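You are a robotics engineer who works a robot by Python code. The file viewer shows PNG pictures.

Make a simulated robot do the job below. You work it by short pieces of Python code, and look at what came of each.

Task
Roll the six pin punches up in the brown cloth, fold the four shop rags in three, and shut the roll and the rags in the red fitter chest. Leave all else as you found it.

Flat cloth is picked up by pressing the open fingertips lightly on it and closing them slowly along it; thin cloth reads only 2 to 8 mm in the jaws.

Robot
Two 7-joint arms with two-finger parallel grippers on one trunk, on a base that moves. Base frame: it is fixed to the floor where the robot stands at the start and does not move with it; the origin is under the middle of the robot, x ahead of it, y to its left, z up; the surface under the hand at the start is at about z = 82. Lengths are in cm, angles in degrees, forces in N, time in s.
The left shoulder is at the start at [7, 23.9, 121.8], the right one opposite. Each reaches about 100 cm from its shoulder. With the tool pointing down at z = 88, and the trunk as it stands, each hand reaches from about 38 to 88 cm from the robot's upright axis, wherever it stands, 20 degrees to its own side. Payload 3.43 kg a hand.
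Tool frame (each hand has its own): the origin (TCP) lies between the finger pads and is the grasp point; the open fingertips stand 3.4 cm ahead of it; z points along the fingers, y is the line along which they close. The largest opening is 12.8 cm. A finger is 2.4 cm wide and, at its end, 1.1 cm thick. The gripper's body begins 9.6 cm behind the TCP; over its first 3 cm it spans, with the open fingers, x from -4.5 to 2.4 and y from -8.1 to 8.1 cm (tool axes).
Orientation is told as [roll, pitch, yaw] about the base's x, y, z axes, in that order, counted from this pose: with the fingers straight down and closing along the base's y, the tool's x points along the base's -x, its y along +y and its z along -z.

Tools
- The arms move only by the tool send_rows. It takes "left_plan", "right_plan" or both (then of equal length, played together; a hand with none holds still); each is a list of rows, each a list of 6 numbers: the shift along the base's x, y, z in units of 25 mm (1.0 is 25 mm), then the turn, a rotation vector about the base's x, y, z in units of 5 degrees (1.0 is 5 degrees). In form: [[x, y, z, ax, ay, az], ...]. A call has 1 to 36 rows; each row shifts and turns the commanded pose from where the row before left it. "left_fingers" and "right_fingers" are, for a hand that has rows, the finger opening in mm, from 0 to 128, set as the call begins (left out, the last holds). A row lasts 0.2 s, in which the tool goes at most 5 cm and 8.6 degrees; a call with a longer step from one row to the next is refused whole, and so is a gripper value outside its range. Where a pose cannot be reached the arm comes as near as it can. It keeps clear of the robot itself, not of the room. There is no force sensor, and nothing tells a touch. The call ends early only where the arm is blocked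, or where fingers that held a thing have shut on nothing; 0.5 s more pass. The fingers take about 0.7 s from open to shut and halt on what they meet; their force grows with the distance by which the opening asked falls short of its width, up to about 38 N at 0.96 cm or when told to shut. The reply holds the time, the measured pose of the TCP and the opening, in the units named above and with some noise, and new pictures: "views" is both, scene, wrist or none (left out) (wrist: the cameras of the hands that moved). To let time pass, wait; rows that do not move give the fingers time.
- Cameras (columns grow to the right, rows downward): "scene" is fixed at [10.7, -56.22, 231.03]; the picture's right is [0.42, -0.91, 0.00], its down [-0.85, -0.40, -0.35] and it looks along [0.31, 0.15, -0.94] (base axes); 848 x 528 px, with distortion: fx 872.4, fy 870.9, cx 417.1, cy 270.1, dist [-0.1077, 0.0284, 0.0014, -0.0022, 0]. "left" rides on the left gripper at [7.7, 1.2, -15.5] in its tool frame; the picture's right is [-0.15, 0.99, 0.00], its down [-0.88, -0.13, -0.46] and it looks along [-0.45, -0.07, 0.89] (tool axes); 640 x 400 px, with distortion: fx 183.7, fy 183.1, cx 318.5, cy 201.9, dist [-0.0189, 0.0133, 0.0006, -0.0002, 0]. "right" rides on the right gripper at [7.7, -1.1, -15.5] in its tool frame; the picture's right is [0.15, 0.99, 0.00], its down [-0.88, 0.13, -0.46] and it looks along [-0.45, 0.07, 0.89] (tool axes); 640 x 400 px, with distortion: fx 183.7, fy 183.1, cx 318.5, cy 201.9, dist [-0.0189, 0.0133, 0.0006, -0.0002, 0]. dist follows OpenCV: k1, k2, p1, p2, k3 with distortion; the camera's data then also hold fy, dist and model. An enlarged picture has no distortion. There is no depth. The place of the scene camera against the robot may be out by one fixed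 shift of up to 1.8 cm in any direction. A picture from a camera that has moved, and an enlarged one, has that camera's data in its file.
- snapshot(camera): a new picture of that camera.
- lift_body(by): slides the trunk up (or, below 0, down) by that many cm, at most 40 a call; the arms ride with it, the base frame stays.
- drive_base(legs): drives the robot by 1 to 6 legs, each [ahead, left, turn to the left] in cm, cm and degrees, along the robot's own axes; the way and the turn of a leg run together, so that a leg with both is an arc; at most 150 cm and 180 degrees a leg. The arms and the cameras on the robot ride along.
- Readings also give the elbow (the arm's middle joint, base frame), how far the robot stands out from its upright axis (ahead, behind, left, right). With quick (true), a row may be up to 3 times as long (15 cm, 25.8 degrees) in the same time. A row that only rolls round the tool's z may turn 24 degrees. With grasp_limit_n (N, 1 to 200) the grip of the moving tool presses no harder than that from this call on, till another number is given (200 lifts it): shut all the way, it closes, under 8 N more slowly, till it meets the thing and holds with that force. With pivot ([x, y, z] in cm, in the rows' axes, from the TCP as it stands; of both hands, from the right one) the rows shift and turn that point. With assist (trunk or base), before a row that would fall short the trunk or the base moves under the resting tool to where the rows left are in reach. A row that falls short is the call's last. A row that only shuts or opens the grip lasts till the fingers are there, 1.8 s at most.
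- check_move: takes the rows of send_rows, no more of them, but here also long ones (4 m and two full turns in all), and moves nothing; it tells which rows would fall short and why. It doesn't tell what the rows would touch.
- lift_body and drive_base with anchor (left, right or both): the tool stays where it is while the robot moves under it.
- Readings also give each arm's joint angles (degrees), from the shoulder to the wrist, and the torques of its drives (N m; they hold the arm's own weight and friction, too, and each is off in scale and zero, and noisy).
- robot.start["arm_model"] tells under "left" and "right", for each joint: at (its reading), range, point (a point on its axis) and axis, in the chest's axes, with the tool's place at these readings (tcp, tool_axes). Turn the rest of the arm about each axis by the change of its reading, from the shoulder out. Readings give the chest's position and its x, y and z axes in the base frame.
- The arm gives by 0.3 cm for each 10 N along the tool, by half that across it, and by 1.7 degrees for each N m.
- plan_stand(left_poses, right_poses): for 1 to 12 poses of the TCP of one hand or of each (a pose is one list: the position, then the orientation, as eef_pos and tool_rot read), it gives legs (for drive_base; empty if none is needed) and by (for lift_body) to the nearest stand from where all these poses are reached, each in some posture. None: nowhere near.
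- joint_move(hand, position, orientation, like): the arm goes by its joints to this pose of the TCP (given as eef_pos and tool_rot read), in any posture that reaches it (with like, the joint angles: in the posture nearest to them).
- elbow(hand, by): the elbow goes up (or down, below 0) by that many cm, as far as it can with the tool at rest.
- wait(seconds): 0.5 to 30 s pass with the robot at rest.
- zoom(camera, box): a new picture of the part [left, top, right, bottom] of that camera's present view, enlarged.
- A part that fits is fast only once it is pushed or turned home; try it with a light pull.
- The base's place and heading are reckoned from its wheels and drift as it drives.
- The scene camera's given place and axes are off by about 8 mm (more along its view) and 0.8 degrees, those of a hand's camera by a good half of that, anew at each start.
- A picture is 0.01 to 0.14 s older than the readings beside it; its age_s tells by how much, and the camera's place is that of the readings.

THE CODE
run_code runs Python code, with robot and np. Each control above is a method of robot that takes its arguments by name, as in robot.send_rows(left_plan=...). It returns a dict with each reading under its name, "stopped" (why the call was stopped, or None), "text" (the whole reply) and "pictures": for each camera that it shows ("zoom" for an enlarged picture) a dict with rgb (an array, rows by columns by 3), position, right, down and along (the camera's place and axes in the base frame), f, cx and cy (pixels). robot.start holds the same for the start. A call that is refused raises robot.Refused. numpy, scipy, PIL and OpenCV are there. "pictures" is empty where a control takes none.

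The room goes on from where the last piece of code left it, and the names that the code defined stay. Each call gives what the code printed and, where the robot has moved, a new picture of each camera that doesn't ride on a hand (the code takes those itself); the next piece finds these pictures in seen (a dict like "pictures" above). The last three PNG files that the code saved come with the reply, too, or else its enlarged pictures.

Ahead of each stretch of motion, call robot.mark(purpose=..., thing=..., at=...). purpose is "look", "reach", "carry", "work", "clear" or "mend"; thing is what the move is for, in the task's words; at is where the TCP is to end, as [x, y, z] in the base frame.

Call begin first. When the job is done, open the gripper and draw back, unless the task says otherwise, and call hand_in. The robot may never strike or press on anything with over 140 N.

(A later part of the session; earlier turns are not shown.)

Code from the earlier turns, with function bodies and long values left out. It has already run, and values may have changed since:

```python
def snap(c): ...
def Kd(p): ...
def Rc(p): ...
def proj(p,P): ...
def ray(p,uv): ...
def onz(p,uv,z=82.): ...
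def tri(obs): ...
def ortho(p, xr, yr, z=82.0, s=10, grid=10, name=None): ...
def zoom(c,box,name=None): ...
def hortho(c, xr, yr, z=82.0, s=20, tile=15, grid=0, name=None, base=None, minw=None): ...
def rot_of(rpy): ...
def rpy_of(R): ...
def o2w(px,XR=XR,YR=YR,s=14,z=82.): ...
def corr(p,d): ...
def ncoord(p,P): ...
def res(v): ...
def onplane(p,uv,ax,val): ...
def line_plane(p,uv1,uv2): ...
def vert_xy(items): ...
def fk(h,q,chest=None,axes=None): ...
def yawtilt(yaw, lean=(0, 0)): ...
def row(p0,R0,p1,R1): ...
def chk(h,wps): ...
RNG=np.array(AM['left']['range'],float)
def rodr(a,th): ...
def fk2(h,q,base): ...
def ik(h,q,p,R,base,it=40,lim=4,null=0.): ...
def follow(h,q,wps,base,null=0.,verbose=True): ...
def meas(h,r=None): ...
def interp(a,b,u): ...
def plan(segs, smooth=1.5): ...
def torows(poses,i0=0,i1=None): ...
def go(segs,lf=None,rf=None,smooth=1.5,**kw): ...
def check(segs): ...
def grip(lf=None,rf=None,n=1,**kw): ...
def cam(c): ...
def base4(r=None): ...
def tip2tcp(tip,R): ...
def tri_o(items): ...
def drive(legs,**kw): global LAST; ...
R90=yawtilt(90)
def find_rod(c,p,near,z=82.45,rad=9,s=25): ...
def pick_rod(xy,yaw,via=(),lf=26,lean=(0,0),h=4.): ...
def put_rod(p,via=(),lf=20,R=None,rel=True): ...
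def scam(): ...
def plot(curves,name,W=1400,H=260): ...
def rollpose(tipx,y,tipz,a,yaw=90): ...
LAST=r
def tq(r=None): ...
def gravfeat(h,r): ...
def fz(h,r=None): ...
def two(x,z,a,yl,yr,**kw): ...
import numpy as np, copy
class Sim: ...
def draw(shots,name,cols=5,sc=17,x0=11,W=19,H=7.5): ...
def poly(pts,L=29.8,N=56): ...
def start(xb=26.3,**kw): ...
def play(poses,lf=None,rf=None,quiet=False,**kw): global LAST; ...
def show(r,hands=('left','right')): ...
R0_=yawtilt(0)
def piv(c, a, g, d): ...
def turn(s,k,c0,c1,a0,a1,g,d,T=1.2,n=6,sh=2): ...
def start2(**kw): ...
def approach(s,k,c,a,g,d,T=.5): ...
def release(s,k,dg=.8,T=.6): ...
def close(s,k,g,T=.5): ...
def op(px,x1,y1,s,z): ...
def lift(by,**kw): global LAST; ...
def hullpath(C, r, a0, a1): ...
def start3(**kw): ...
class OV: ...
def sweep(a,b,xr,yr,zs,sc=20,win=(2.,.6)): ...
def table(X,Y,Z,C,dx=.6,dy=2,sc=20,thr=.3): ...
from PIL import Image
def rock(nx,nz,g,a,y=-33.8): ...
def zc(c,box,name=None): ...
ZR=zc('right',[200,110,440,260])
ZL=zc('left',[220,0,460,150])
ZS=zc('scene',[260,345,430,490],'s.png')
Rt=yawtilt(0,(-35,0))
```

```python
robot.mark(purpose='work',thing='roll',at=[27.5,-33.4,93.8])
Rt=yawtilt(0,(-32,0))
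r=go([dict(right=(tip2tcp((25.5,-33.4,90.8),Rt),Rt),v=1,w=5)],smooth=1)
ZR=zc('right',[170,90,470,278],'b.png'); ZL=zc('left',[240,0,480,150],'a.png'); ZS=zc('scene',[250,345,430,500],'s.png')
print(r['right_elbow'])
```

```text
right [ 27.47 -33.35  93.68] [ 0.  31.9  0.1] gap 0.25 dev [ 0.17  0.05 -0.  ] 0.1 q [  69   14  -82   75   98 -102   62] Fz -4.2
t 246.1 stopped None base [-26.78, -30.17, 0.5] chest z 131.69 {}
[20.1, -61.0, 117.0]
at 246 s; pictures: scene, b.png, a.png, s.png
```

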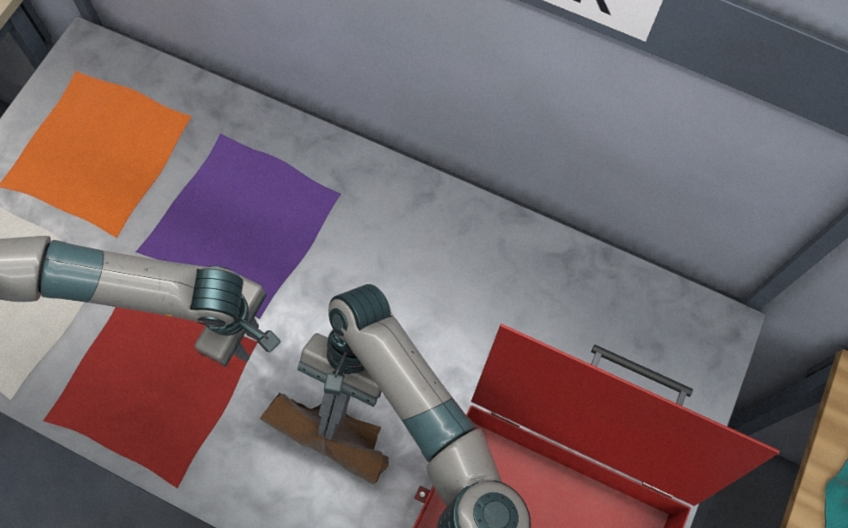

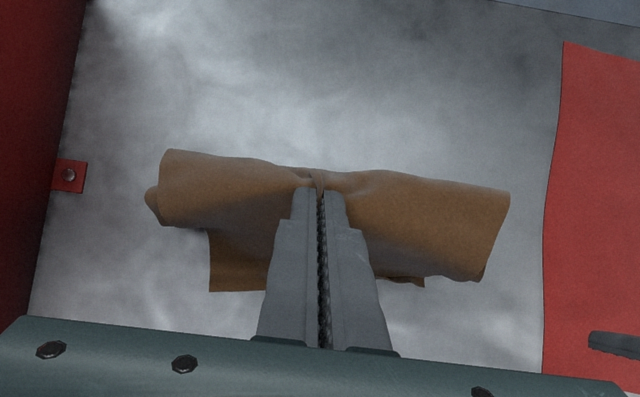

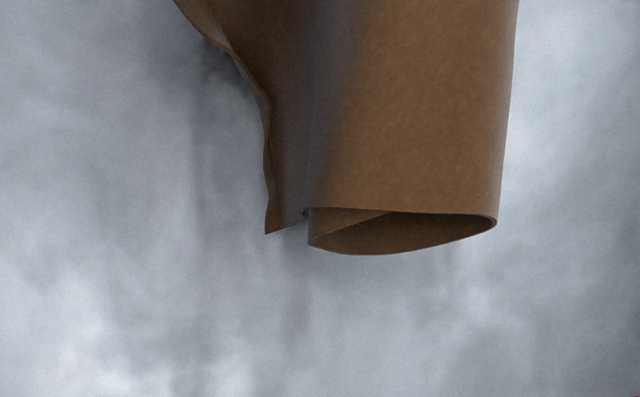

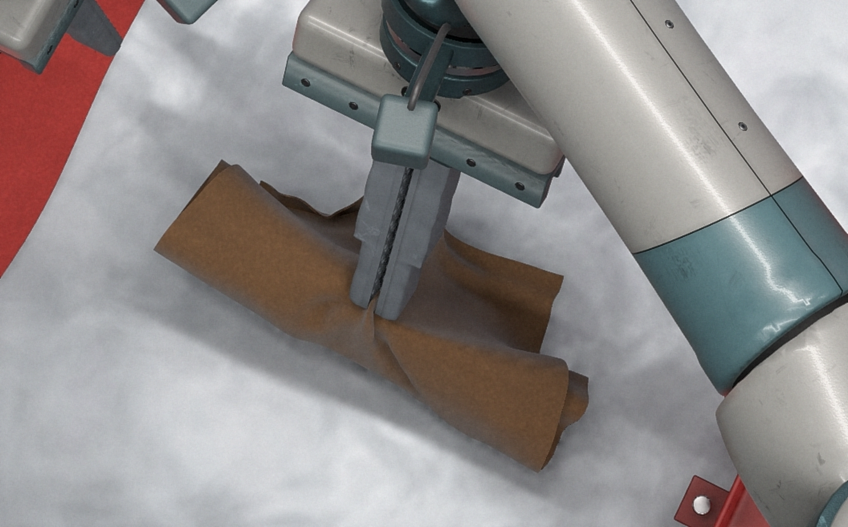

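```python
print('tongue L',tri([(ZL,(266,233)),(ZS,(261,181)),(ZR,(424,288))]))
print('tongue R',tri([(ZS,(563,276)),(ZR,(209,292))]))
print('front L',tri([(ZL,(497,221)),(ZS,(154,249)),(ZR,(510,194))]))
print('front R',tri([(ZS,(541,471)),(ZR,(167,149))]))
print('rear L',tri([(ZL,(308,243)),(ZS,(222,160))]))
print('tongue kink',tri([(ZL,(228,52)),(ZS,(330,216))]))
```

```text
tongue L (array([ 29.16, -23.92,  82.27]), [array([ 1., -1.]), array([-2.1, -1.4]), array([-1.5,  0.2])])
tongue R (array([ 31.62, -40.02,  81.11]), [array([-0.8,  1.2]), array([-0.4,  0.9])])
front L (array([ 23.12, -22.6 ,  90.39]), [array([ 3.2, -0.3]), array([-1.9, -4.1]), array([-3.8, -1.1])])
front R (array([ 22.13, -43.65,  84.84]), [array([-1.9,  1.1]), array([-1.2,  1. ])])
rear L (array([ 28.45, -23.04,  88.1 ]), [array([-1.5, -1.5]), array([-1.4,  0.4])])
tongue kink (array([ 29.5 , -28.9 ,  85.05]), [array([22.8,  7. ]), array([ 12.2, -11.1])])
at 246 s; pictures: none, as the robot has not moved
```

```python
r=go([dict(right=(tip2tcp((21.5,-33.4,94.4),Rt),Rt),v=1.3)],smooth=1.5)
ZR=zc('right',[170,90,470,278],'b.png'); ZL=zc('left',[270,0,510,150],'a.png'); ZS=zc('scene',[240,365,420,520],'s.png')
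print(r['right_elbow'])
```

```text
right [ 23.43 -33.37  97.32] [ 0.  31.9  0.1] gap 0.25 dev [0.13 0.03 0.04] 0.1 q [  72   17  -85   87  103 -100   71] Fz -3.5
t 247.9 stopped None base [-26.78, -30.17, 0.5] chest z 131.8 {}
[20.3, -63.69, 119.5]
at 248 s; pictures: scene, b.png, a.png, s.png
```

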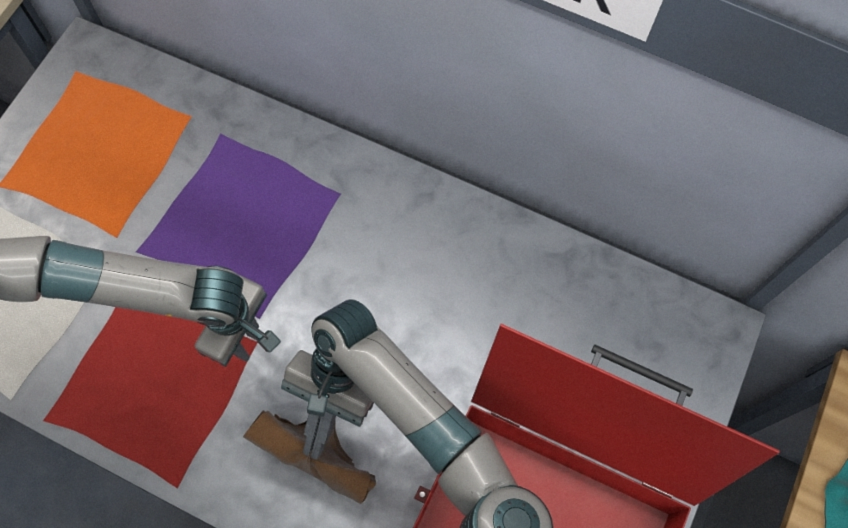

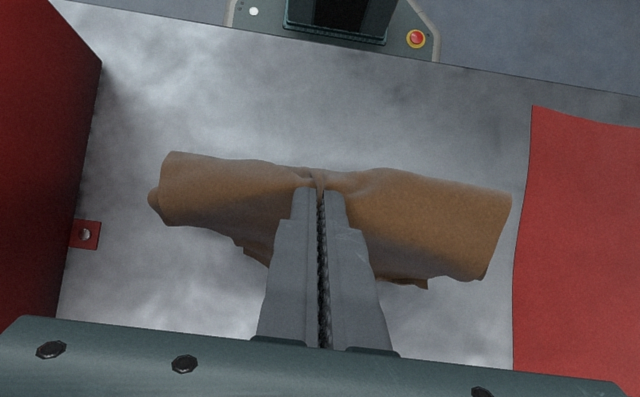

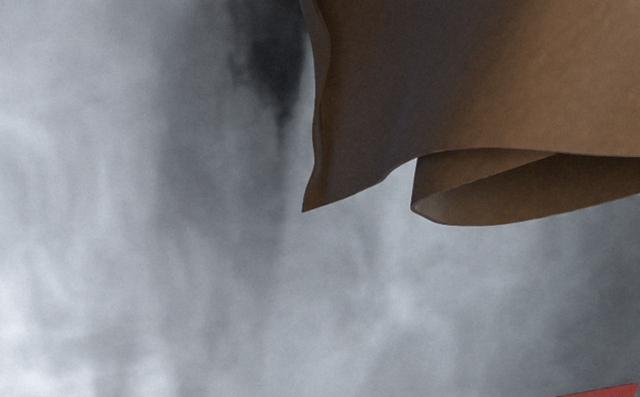

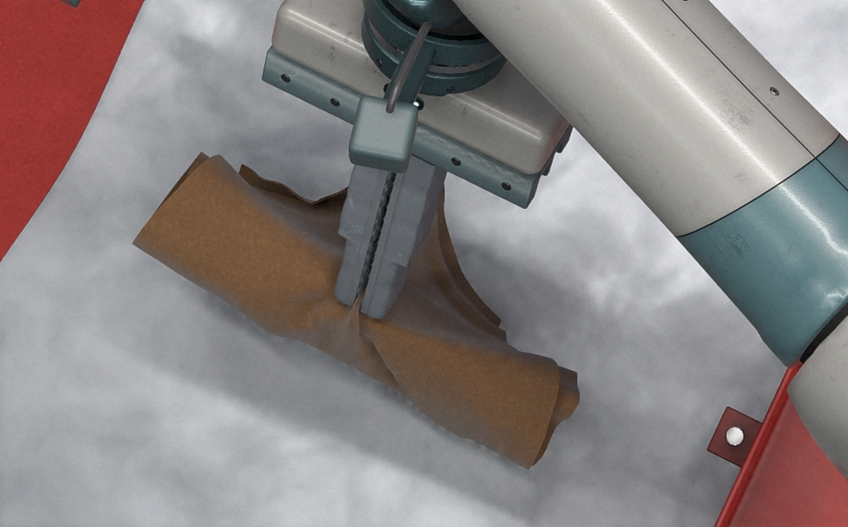

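```python
LID=np.array([[39.6+ (44.1-39.6)*t,y,93+(123.7-93)*t] for t in np.linspace(0,1,16) for y in np.linspace(-52.8,-91,20)])
def segd(P,a,b):
    d=b-a; t=np.clip((P-a)@d/(d@d),0,1); return np.linalg.norm(P-(a+t[:,None]*d),axis=1).min()
def lidclear(out):
    return min(min(segd(LID,P[3],P[5]),segd(LID,P[1],P[3])) for q,P in out)
def y0pose(x,y,z,a): R=yawtilt(0,(a,0)); return tip2tcp((x,y,z),R),R
wp=[y0pose(23,-33.4,93.3,-40),y0pose(26,-33.4,91.2,-44),y0pose(28.5,-33.4,89,-44),y0pose(29.5,-33.4,87.2,-42)]
q,out=follow('right',LAST['right_joint angles'],wp,base4()); d=lidclear(out); print('axis distance to lid',d)
if d>9.5:
    robot.mark(purpose='work',thing='roll',at=[31.8,-33.4,89.7])
    r=go([dict(right=wp[0],v=1.2,w=5),dict(right=wp[1],v=1.3),dict(right=wp[2],v=1.2),dict(right=wp[3],v=.9)],smooth=1.5)
    ZR=zc('right',[170,90,470,278],'b.png'); ZL=zc('left',[220,0,460,150],'a.png'); ZS=zc('scene',[255,335,435,490],'s.png')
    print(r['right_elbow'])
```

```text
[ 25.19 -33.4   95.9 ] q [  71.   14.  -85.   74.  108. -104.   63.] err 0.0 0.0 elbow [ 21. -61. 118.] wrist [ 40. -33. 114.]
[ 28.36 -33.4   93.65] q [  70.    9.  -87.   58.  108. -108.   53.] err 0.0 0.0 elbow [ 21. -57. 118.] wrist [ 45. -33. 111.]
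[ 30.86 -33.4   91.45] q [  70.    4.  -88.   45.  105. -109.   45.] err 0.0 0.0 elbow [ 21. -53. 117.] wrist [ 47. -33. 109.]
[ 31.78 -33.4   89.73] q [  69.    2.  -89.   42.  103. -107.   42.] err 0.0 0.0 elbow [ 21. -52. 117.] wrist [ 47. -33. 108.]
axis distance to lid 12.411248645556965
right [ 31.85 -33.32  89.78] [-0.4 42.2 -0.4] gap 0.23 dev [0.07 0.08 0.05] 0.4 q [  71    2  -91   41  106 -106   41] Fz -0.8
t 251.9 stopped None base [-26.78, -30.17, 0.5] chest z 131.68 {}
[20.7, -52.0, 117.4]
at 252 s; pictures: scene, b.png, a.png, s.png
```

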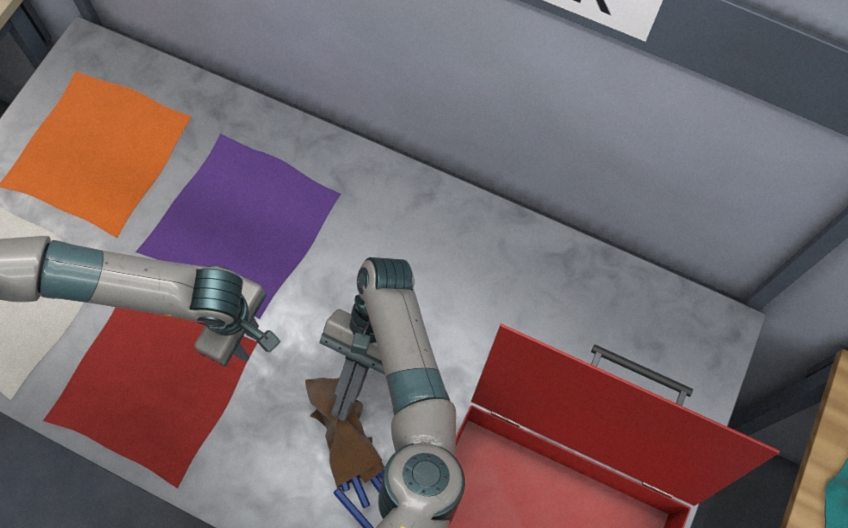

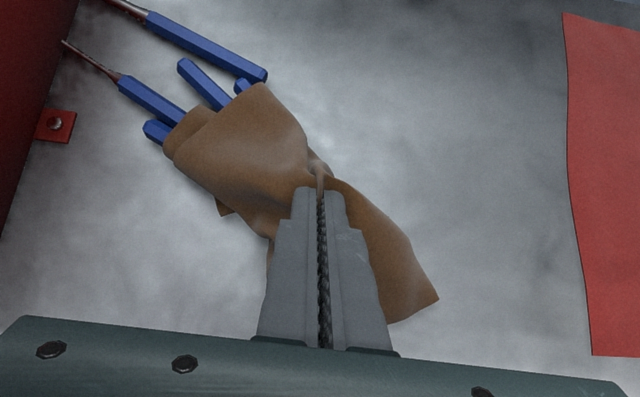

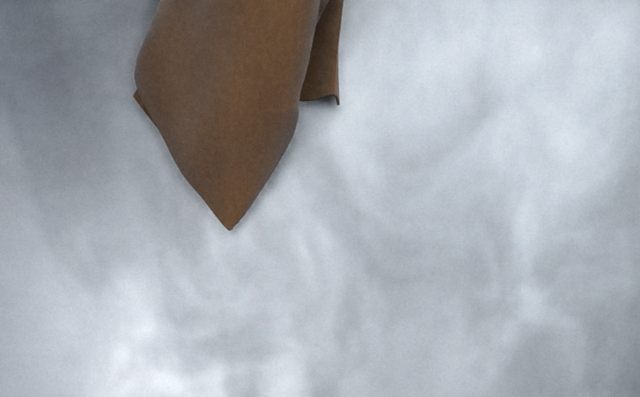

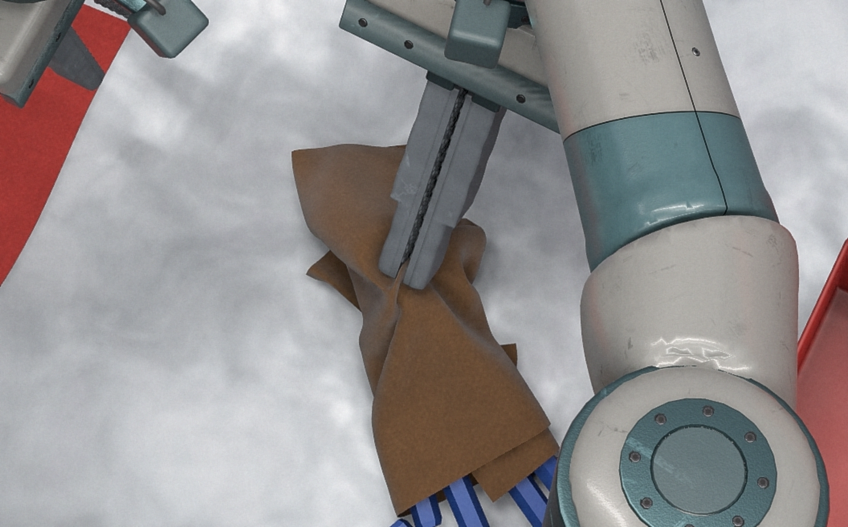

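```python
cr=cam('right'); Image.fromarray(cr['rgb']).resize((1280,800),Image.BICUBIC).save('a.png')
o=hortho('right',(4,40),(-56,-20),z=82.7,s=28,tile=12,grid=2,name='b.png',base=cr)
Image.fromarray(cam('left')['rgb']).save('c.png')
```

```text
at 252 s; pictures: a.png, b.png, c.png
```

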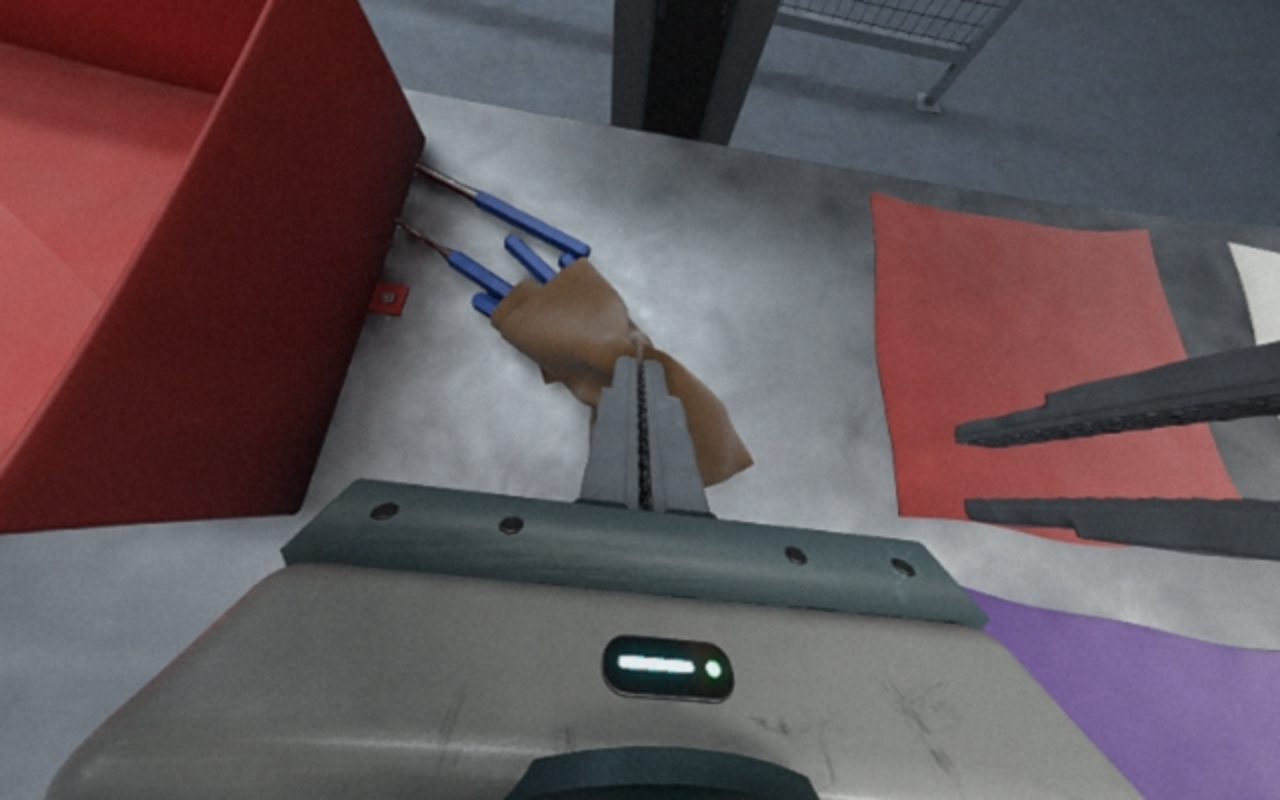

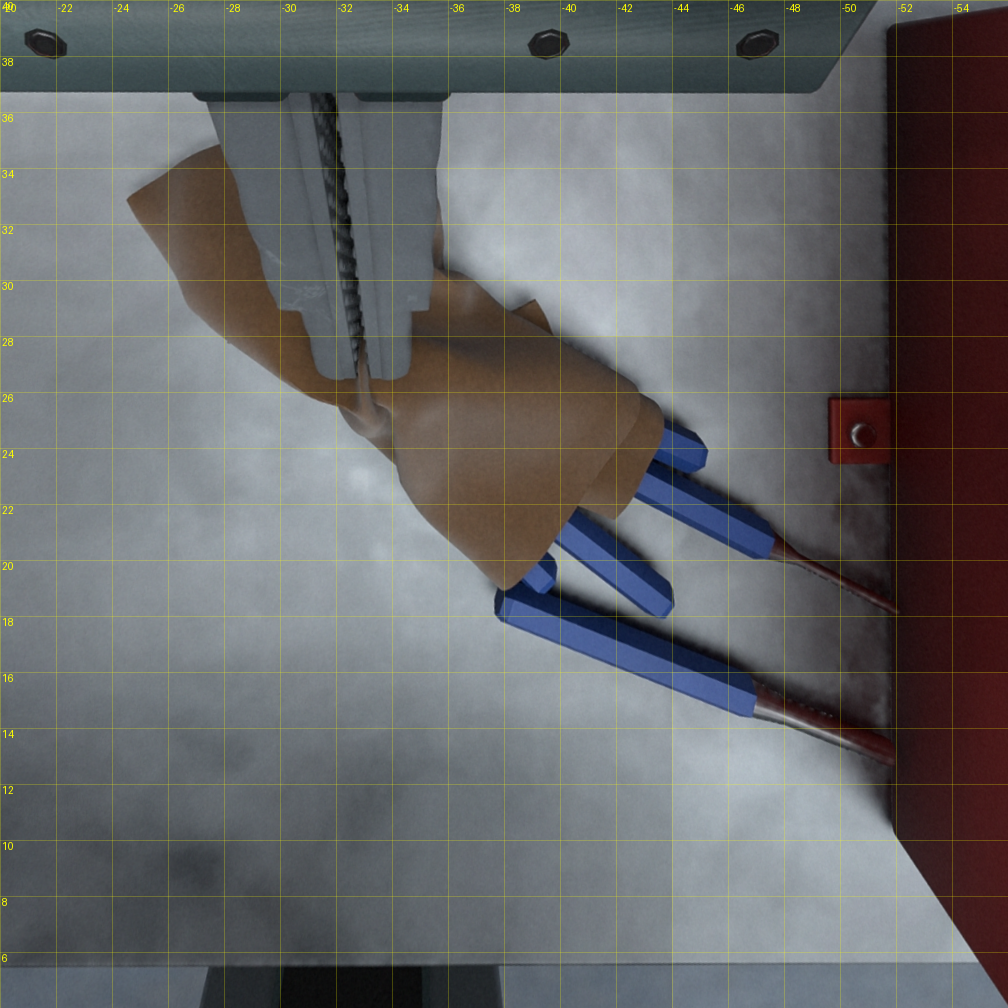

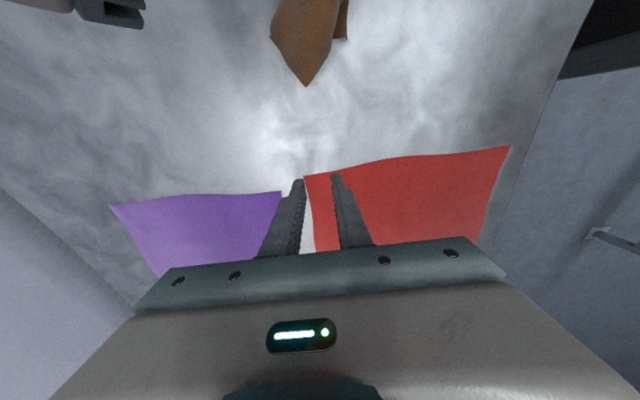

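```python
robot.mark(purpose='mend',thing='brown cloth',at=[33.5,-30.5,96])
r=go([dict(right=y0pose(30.5,-32.6,91,-22),v=1.2,w=5),dict(right=y0pose(33,-30.8,93,-8),v=1.2,w=5),],smooth=1.5)
ZR=zc('right',[130,20,510,258],'b.png'); ZL=zc('left',[180,0,500,200],'a.png'); ZS=zc('scene',[265,365,445,527],'s.png')
```

```text
right [ 33.47 -30.82  96.48] [-0.1  8.2  0. ] gap 0.23 dev [-0.   -0.02  0.11] 0.2 q [ 80  14 -92  84  88 -87  70] Fz -0.2
t 254.1 stopped None base [-26.78, -30.17, 0.5] chest z 131.78 {}
at 254 s; pictures: scene, b.png, a.png, s.png
```

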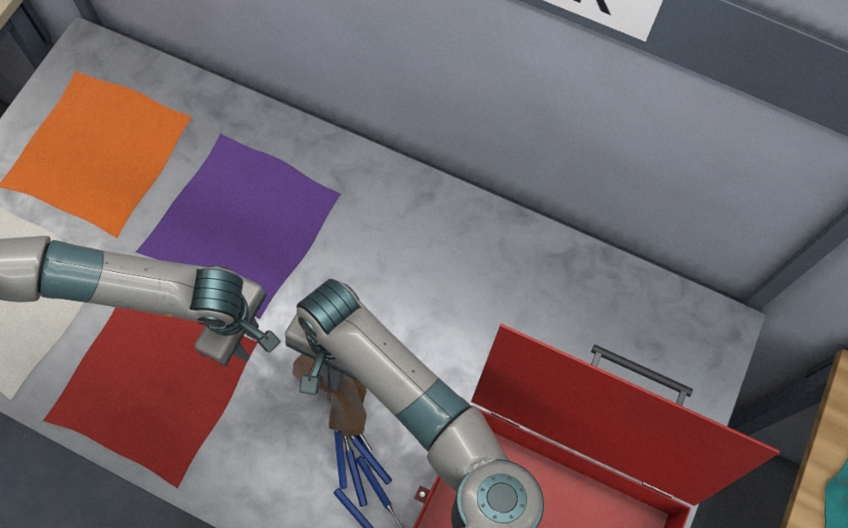

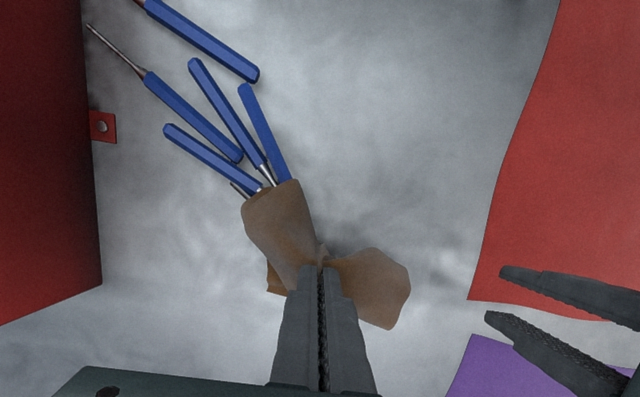

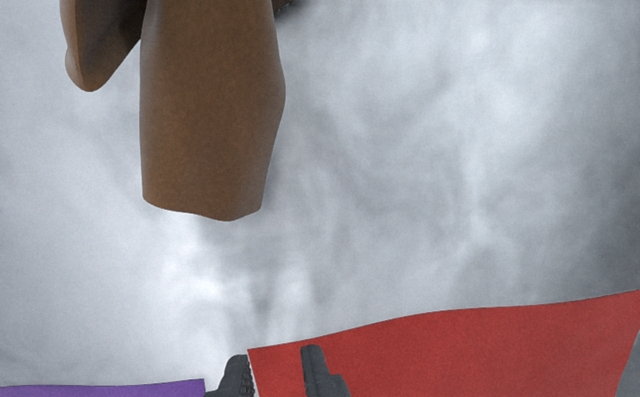

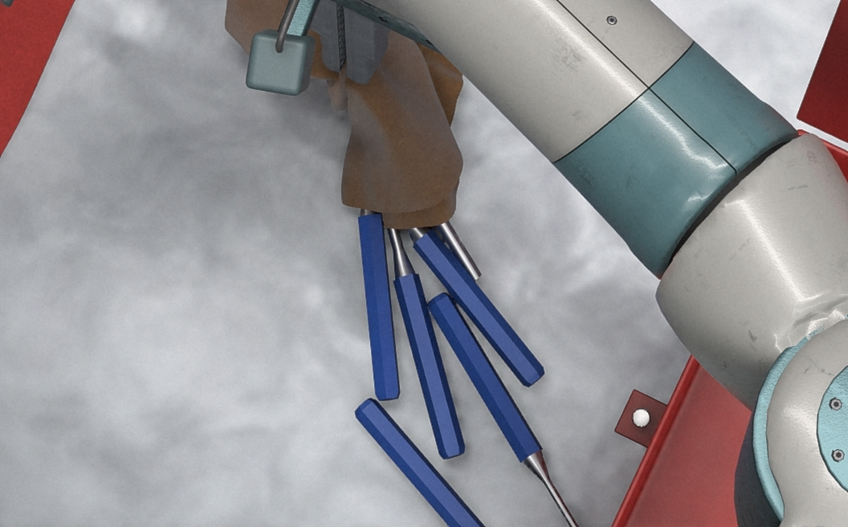

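```python
r=go([dict(right=y0pose(35,-30,95.5,0),left=(np.array([38.,-9.,93.]),R90),v=1.5,w=5),dict(right=y0pose(38,-29,96.5,0),left=(np.array([41.,-7.,93.]),R90),v=1.2,w=5),],smooth=1.5)
ZR=zc('right',[130,20,510,258],'b.png'); ZL=zc('left',[180,0,500,200],'a.png'); ZS=zc('scene',[265,335,445,527],'s.png')
```

```text
left [41.07 -7.06 93.1 ] [-0.4  0.  89.7] gap 2.84 dev [ 0.07 -0.06  0.1 ] 0.5 q [  84   34 -102   83  -94   73  -40] Fz -0.2
right [ 38.08 -29.02  99.99] [ 0.   0.1 -0.1] gap 0.23 dev [ 0.08 -0.02  0.09] 0.1 q [ 84  12 -92  80  85 -85  69] Fz 1.4
t 258.2 stopped None base [-26.78, -30.17, 0.5] chest z 131.62 {}
at 259 s; pictures: scene, b.png, a.png, s.png
```

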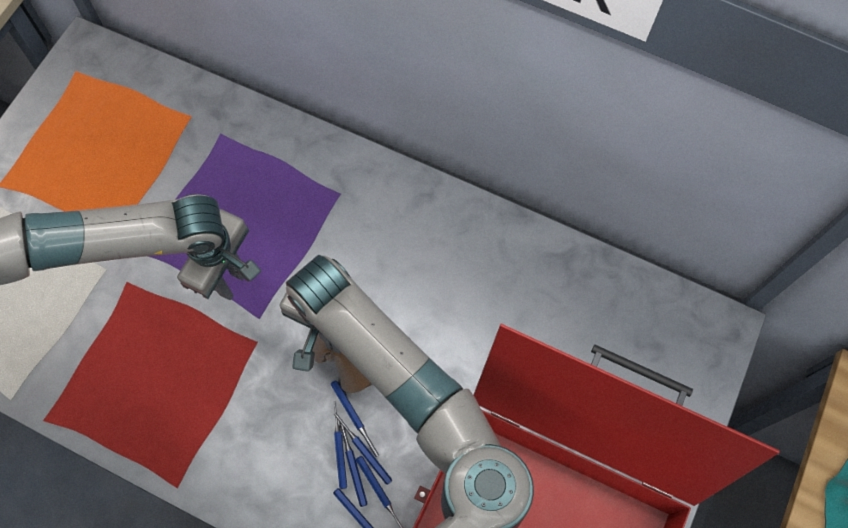

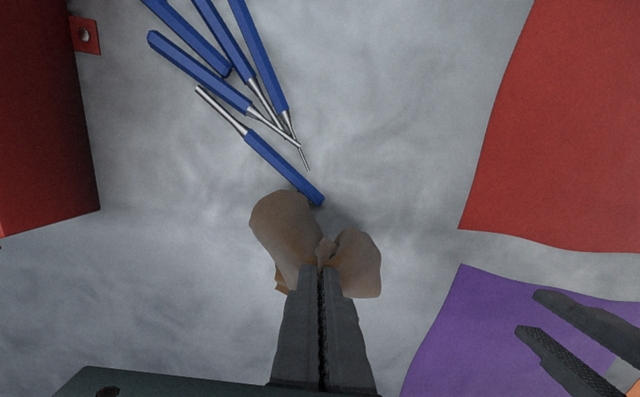

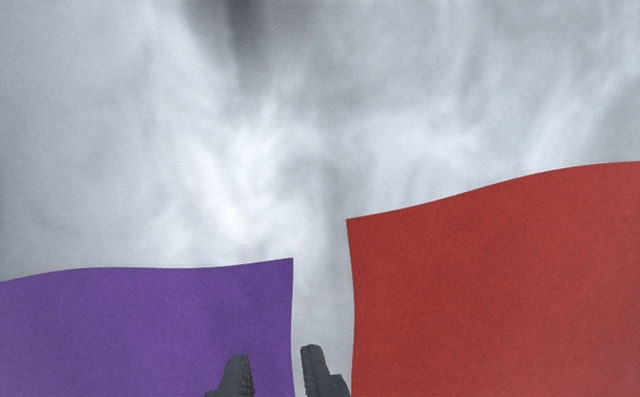

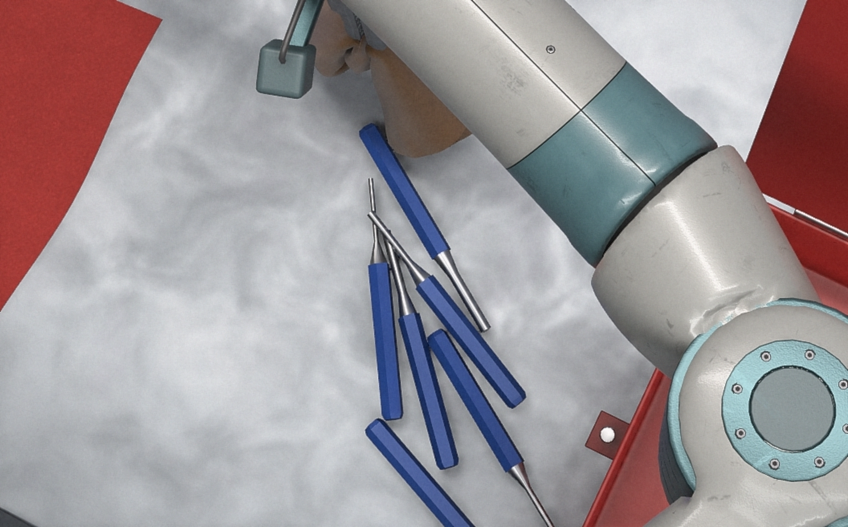

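```python
robot.mark(purpose='mend',thing='brown cloth',at=[45,-30,88])
r=drive([[7.5,4,0]])
print(r['right_elbow'],r['left_elbow'])
wp=[y0pose(47,-30,95,8),y0pose(46.5,-30,91.5,10)]
q,out=follow('right',LAST['right_joint angles'],wp+[y0pose(44,-30,84,10)],base4()); print(lidclear(out))
ZR=zc('right',[170,90,470,278],'b.png')
```

```text
left [48.49 -3.12 93.1 ] [-0.4 -0.1 89.6] gap 2.84 dev [0. 0. 0.] 0.0 q [  84   34 -102   83  -94   73  -41] Fz 0.1
right [ 45.49 -25.08  99.98] [ 0.   0.1 -0.1] gap 0.23 dev [0. 0. 0.] 0.0 q [ 84  12 -92  80  85 -85  69] Fz 2.2
t 260.8 stopped None base [-19.46, -26.12, 0.2] chest z 131.62 {}
[30.0, -55.4, 127.0] [24.4, 19.2, 126.8]
[ 46.53 -30.    98.37] q [ 83.  19. -95.  90.  76. -80.  73.] err 0.0 0.0 elbow [ 29. -60. 127.] wrist [ 43. -30. 122.]
[ 45.91 -30.    94.85] q [ 81.  19. -97.  91.  71. -77.  75.] err 0.0 0.0 elbow [ 29. -61. 125.] wrist [ 41. -30. 118.]
[ 43.41 -30.    87.35] q [  75.   19. -101.   91.   65.  -73.   79.] err 0.0 0.0 elbow [ 28. -60. 120.] wrist [ 39. -30. 111.]
10.493180990411721
at 261 s; pictures: scene, b.png
```

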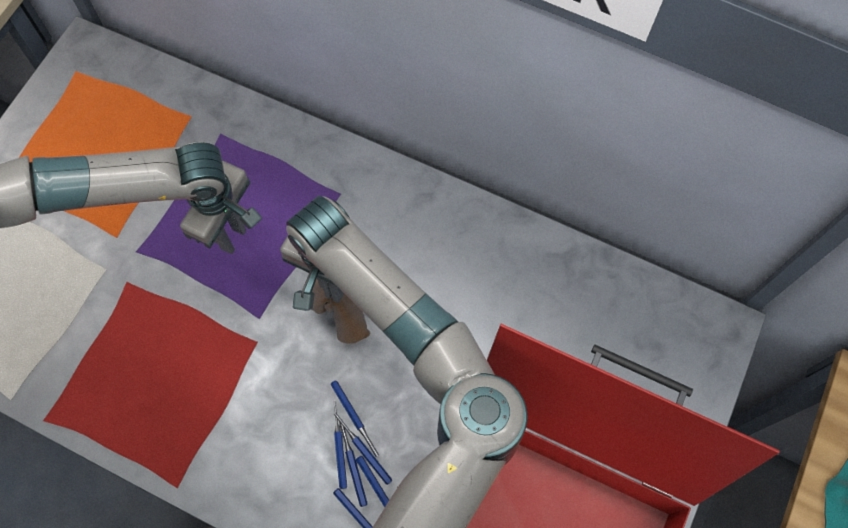

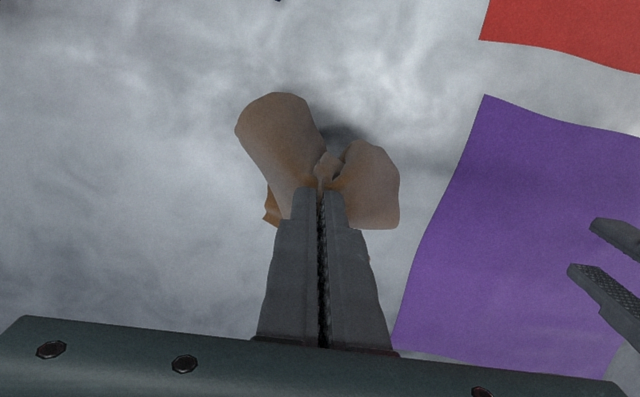

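```python
ZS=zc('scene',[265,260,406,348],'s.png'); ZR=zc('right',[250,115,400,209],'b.png')
Image.fromarray(cam('left')['rgb']).save('a.png')
```

```text
at 262 s; pictures: s.png, b.png, a.png
```

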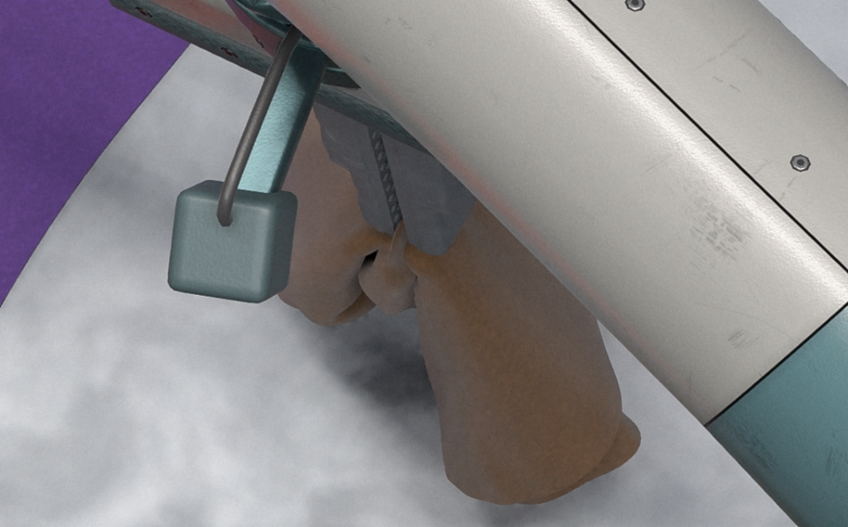

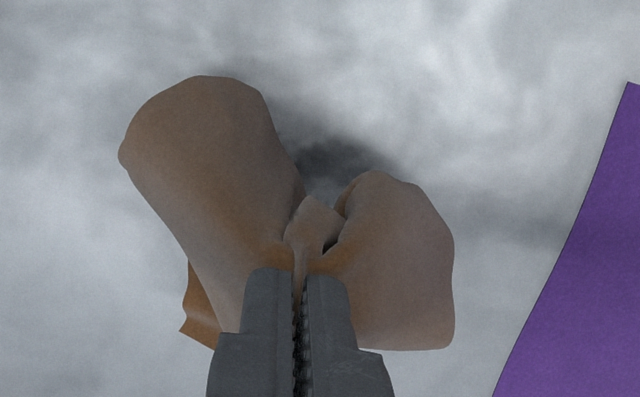

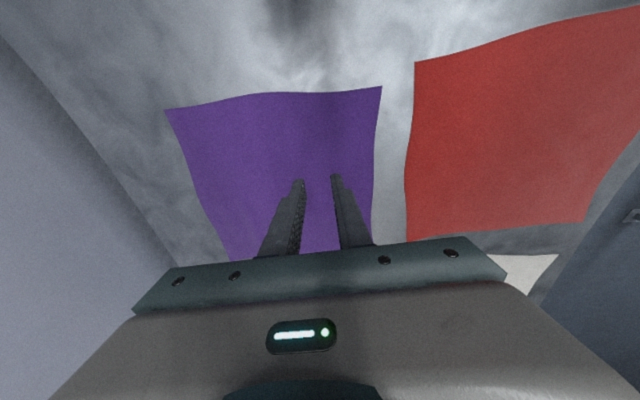

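```python
r=go([dict(right=y0pose(48,-25,94,10),v=2,w=5),dict(right=y0pose(47.3,-27,91,12),v=1.5),dict(right=y0pose(46.3,-28.8,88,12),v=1.5)],smooth=1.5)
ZS=zc('scene',[265,250,425,350],'s.png'); ZR=zc('right',[200,100,440,250],'b.png'); print(r['right_elbow'])
```

```text
right [ 45.58 -28.86  91.37] [  0.2 -11.9  -0.2] gap 0.23 dev [-0.01 -0.06  0.04] 0.3 q [ 78  17 -99  90  66 -75  78] Fz 2.8
t 264.1 stopped None base [-19.46, -26.12, 0.2] chest z 131.6 {}
[28.5, -59.8, 122.6]
at 264 s; pictures: scene, s.png, b.png
```

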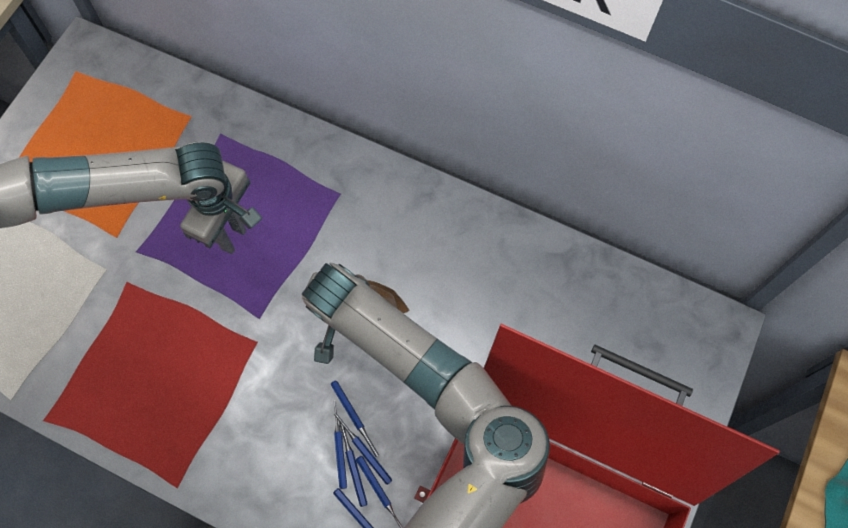

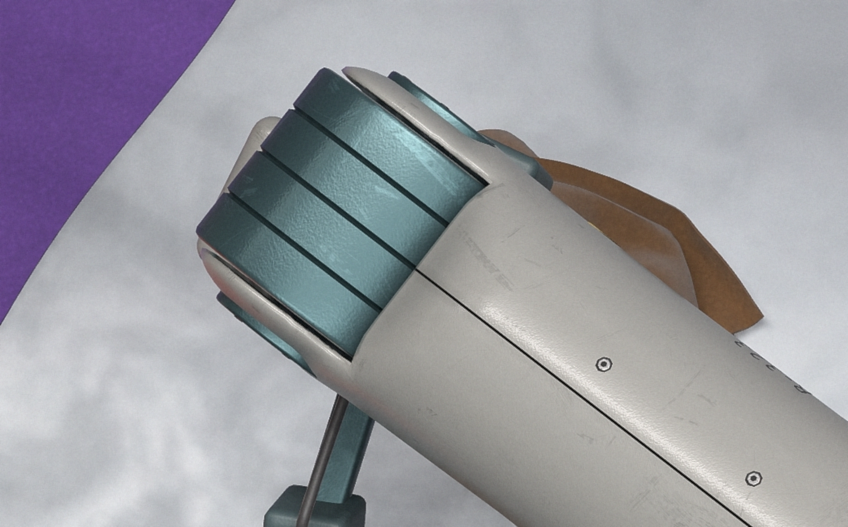

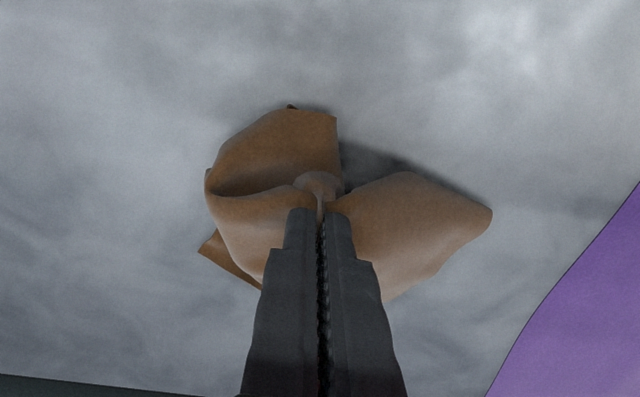

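```python
r=go([dict(right=y0pose(46.5,-25.5,87,8),v=1.5),dict(right=y0pose(46,-24.3,84.8,3),v=1.2)],smooth=1.5)
ZS=zc('scene',[265,250,425,350],'s.png'); ZR=zc('right',[200,100,440,250],'b.png'); print(r['right_elbow'])
```

```text
right [ 45.79 -24.31  88.16] [ 0.1 -2.8 -0.2] gap 0.23 dev [-0.03 -0.01 -0.04] 0.3 q [ 75   9 -97  75  75 -76  69] Fz 1.5
t 266.0 stopped None base [-19.46, -26.12, 0.2] chest z 131.6 {}
[28.9, -53.6, 120.1]
at 266 s; pictures: scene, s.png, b.png
```

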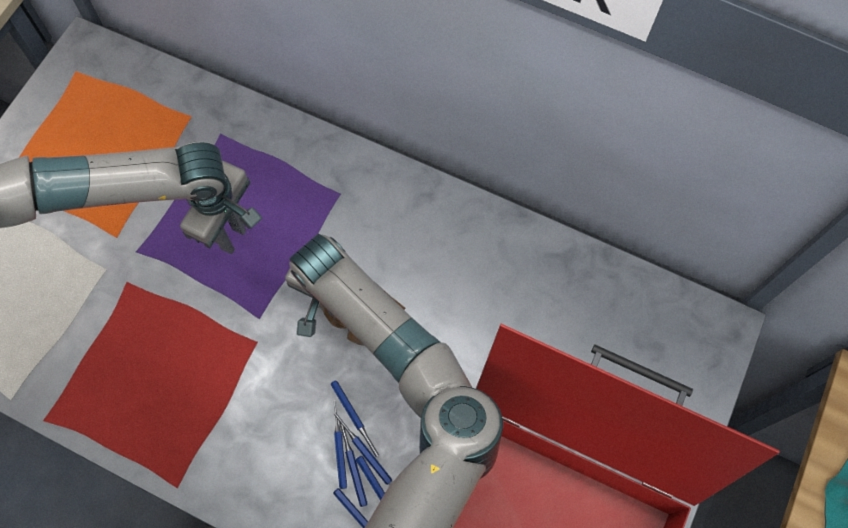

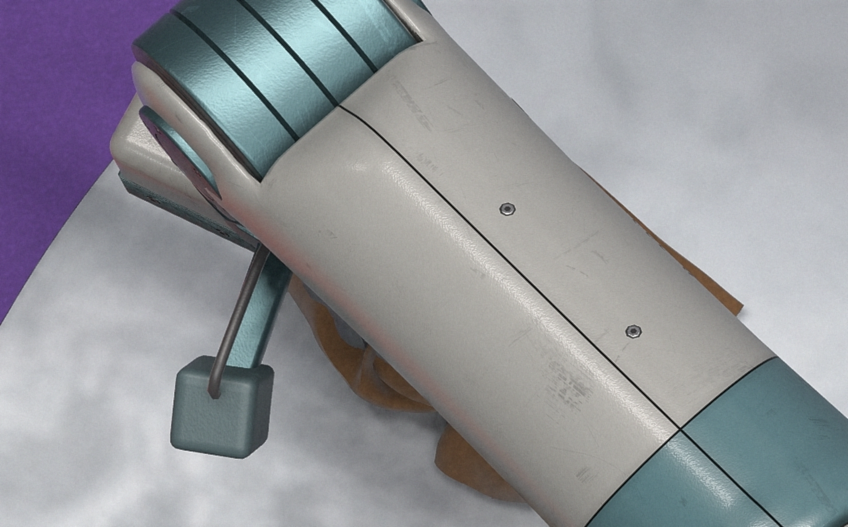

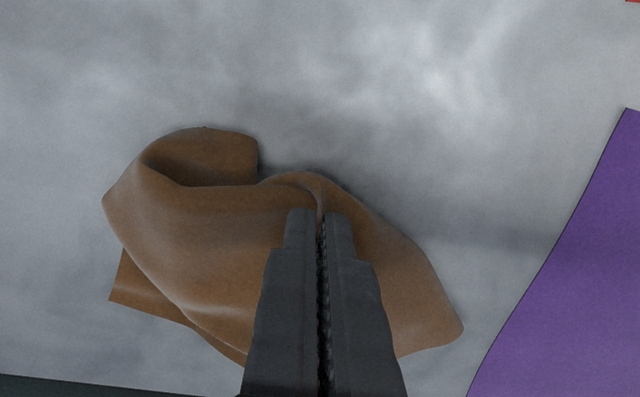

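```python
def clear2(out):
    f=min(segd(LID,P[3],P[5]) for q,P in out); e=min(np.linalg.norm(LID-P[3],axis=1).min() for q,P in out); return round(f,1),round(e,1)
b=base4()
for db in [(0,0,0),(0,6,0),(0,10,0),(3,10,0),(0,10,-10)]:
    bb=(b[0]+db[0],b[1]+db[1],b[2]+db[2],b[3])
    for wp in ([rollpose(48,-33,91,0),rollpose(51,-36,82,0)],[rollpose(48,-33,91,0),rollpose(55,-38,100,20),rollpose(66,-40,112,45),rollpose(38,-40,82.5,10)]):
        q,out=follow('right',LAST['right_joint angles'],wp,bb,verbose=False); print(db,clear2(out),np.round(q),np.round(out[-1][1][3]), np.round(fk2('right',q,bb)[0]-wp[-1][0],1))
```

```text
(0, 0, 0) (np.float64(5.9), np.float64(14.2)) [  75.   17. -101.   65.   83.  -71.  -39.] [ 28. -59. 121.] [-0.  0.  0.]
(0, 0, 0) (np.float64(7.3), np.float64(14.2)) [  76.   33. -108.  107.   60.  -68.   -7.] [ 24. -71. 122.] [-0. -0.  0.]
(0, 6, 0) (np.float64(6.9), np.float64(14.6)) [  76.   23. -101.   68.   83.  -70.  -42.] [ 27. -58. 121.] [-0.  0.  0.]
(0, 6, 0) (np.float64(8.3), np.float64(14.6)) [  76.   41. -107.  109.   60.  -66.  -13.] [ 21. -69. 122.] [-0. -0.  0.]
(0, 10, 0) (np.float64(7.8), np.float64(15.3)) [  76.   27. -101.   69.   84.  -69.  -45.] [ 26. -56. 121.] [-0.  0.  0.]
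(0, 10, 0) (np.float64(9.1), np.float64(15.3)) [  76.   45. -107.  109.   60.  -65.  -17.] [ 19. -68. 123.] [-0. -0.  0.]
(3, 10, 0) (np.float64(6.2), np.float64(12.4)) [  76.   30. -102.   77.   82.  -69.  -40.] [ 28. -58. 122.] [-0.  0.  0.]
(3, 10, 0) (np.float64(8.1), np.float64(12.4)) [  75.   47. -108.  114.   57.  -66.  -13.] [ 21. -69. 123.] [-0. -0.  0.]
(0, 10, -10) (np.float64(6.7), np.float64(13.8)) [ 83.  30. -97.  77.  86. -78. -42.] [ 26. -59. 116.] [-0.  0.  0.]
(0, 10, -10) (np.float64(8.6), np.float64(13.8)) [  83.   49. -101.  116.   69.  -74.  -18.] [ 19. -70. 117.] [-0. -0. -0.]
at 266 s; pictures: none, as the robot has not moved
```

```python
print(RNG)
def nullwalk(h,q,base,step,n):
    p,R,P,A=fk2(h,q,base); res=[]; prev=None; q=np.array(q,float)
    for i in range(n):
        T,Rt,P,A=fk2(h,q,base); J=np.r_[np.cross(A,T-P).T,20*A.T]; v=np.linalg.svd(J)[2][-1]
        if prev is None:
            if fk2(h,q+v,base)[2][3][2]<P[3][2]: v=-v
        elif v@prev<0: v=-v
        prev=v; q,ep,er,P=ik(h,q+step*v,p,R,base); res.append((q.copy(),P,ep))
    return res
q0=np.array(LAST['right_joint angles'])
for qn,P,ep in nullwalk('right',q0,b,10,10):
    q,out=follow('right',qn,[rollpose(48,-33,91,0),rollpose(51,-36,82,0)],b,verbose=False); c1=clear2(out)
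    q2,out2=follow('right',q,[rollpose(55,-38,100,20),rollpose(66,-40,112,45),rollpose(38,-40,82.5,10)],b,verbose=False)
    print(np.round(qn),np.round(P[3]),'%.1f'%ep,'|',c1,np.round(q),'|',clear2(out2),np.round(q2))
```

```text
[[ -66.  170.]
 [ -23.  147.]
 [-147.  147.]
 [   2.  144.]
 [-164.  164.]
 [-115.  115.]
 [-172.  172.]]
[  79.    8. -103.   75.   80.  -72.   70.] [ 30. -53. 123.] 0.0 | (np.float64(5.9), np.float64(14.0)) [  78.   16. -105.   65.   87.  -68.  -39.] | (np.float64(5.8), np.float64(15.3)) [  80.   32. -113.  107.   61.  -65.   -5.]
[  82.    7. -110.   75.   85.  -67.   71.] [ 30. -52. 125.] 0.0 | (np.float64(6.0), np.float64(13.9)) [  80.   16. -110.   65.   90.  -65.  -38.] | (np.float64(5.8), np.float64(15.1)) [  83.   30. -118.  107.   63.  -61.   -2.]
[  86.    6. -116.   75.   90.  -62.   71.] [ 31. -51. 127.] 0.0 | (np.float64(6.2), np.float64(14.0)) [  82.   15. -114.   65.   94.  -63.  -39.] | (np.float64(6.0), np.float64(15.2)) [  87.   29. -123.  107.   64.  -57.   -0.]
[  89.    4. -122.   75.   95.  -58.   71.] [ 31. -50. 129.] 0.0 | (np.float64(6.3), np.float64(14.4)) [  83.   14. -118.   65.   97.  -61.  -39.] | (np.float64(6.2), np.float64(15.4)) [  90.   27. -128.  107.   65.  -53.    2.]
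[  92.    2. -128.   75.  100.  -53.   70.] [ 31. -49. 131.] 0.0 | (np.float64(6.5), np.float64(14.3)) [  85.   13. -122.   65.  100.  -58.  -39.] | (np.float64(6.4), np.float64(15.6)) [  93.   25. -133.  107.   66.  -50.    4.]
[  95.   -0. -134.   75.  106.  -49.   69.] [ 31. -47. 133.] 0.0 | (np.float64(6.8), np.float64(14.3)) [  86.   12. -125.   65.  103.  -56.  -40.] | (np.float64(6.7), np.float64(16.0)) [  95.   22. -137.  107.   66.  -46.    7.]
[  97.   -3. -139.   75.  112.  -45.   67.] [ 31. -45. 135.] 0.0 | (np.float64(7.0), np.float64(14.4)) [  88.   11. -128.   65.  106.  -54.  -40.] | (np.float64(7.0), np.float64(16.3)) [  98.   20. -141.  107.   67.  -42.    9.]
[  99.   -5. -144.   75.  119.  -41.   64.] [ 30. -44. 136.] 0.0 | (np.float64(7.2), np.float64(14.5)) [  89.   10. -131.   65.  109.  -53.  -41.] | (np.float64(7.3), np.float64(16.7)) [  99.   18. -143.  107.   67.  -40.   10.]
[ 100.   -7. -147.   75.  123.  -39.   62.] [ 30. -43. 137.] 0.0 | (np.float64(7.4), np.float64(14.6)) [  89.   10. -133.   65.  111.  -52.  -41.] | (np.float64(7.4), np.float64(17.0)) [  98.   19. -143.  107.   67.  -41.   10.]
[ 100.   -7. -147.   75.  123.  -39.   62.] [ 30. -43. 137.] 0.0 | (np.float64(7.4), np.float64(14.6)) [  89.   10. -133.   65.  111.  -52.  -41.] | (np.float64(7.4), np.float64(17.0)) [  99.   18. -143.  107.   67.  -40.   10.]
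at 266 s; pictures: none, as the robot has not moved
```

```python
robot.mark(purpose='mend',thing='brown cloth',at=[44,-33,95])
r=grip(rf=28,quiet=True,grasp_limit_n=20)
r=go([dict(right=y0pose(46,-24.5,88.5,0),v=3),dict(right=(np.array([40.,-42,96]),R90),left=(np.array([48.,-23,95]),R90),v=4,w=8)],smooth=1.5,quiet=True)
r=drive([[0,10,0]])
print(r['right_elbow'])
cl=cam('left');cr=cam('right');cs=scam()
o=hortho('right',(34,60),(-44,-12),z=82.3,s=26,tile=13,grid=2,name='b.png',base=cr)
o=hortho('left',(34,60),(-36,-8),z=82.3,s=26,tile=13,grid=2,name='a.png',base=cl)
```

```text
left [ 48.05 -13.03  95.06] [ 0.1  0.  90.1] gap 2.84 dev [0. 0. 0.] 0.0 q [  84   14 -100   76  -93   77  -27] Fz 0.8
right [ 40.05 -31.96  95.99] [ 0.2 -0.1 89.7] gap 2.84 dev [0. 0. 0.] 0.0 q [  84   34 -100  102   82  -78  -21] Fz 2.5
t 277.2 stopped None base [-19.56, -15.94, 0.0] chest z 131.63 {}
[24.8, -61.3, 127.4]
at 277 s; pictures: scene, b.png, a.png
```

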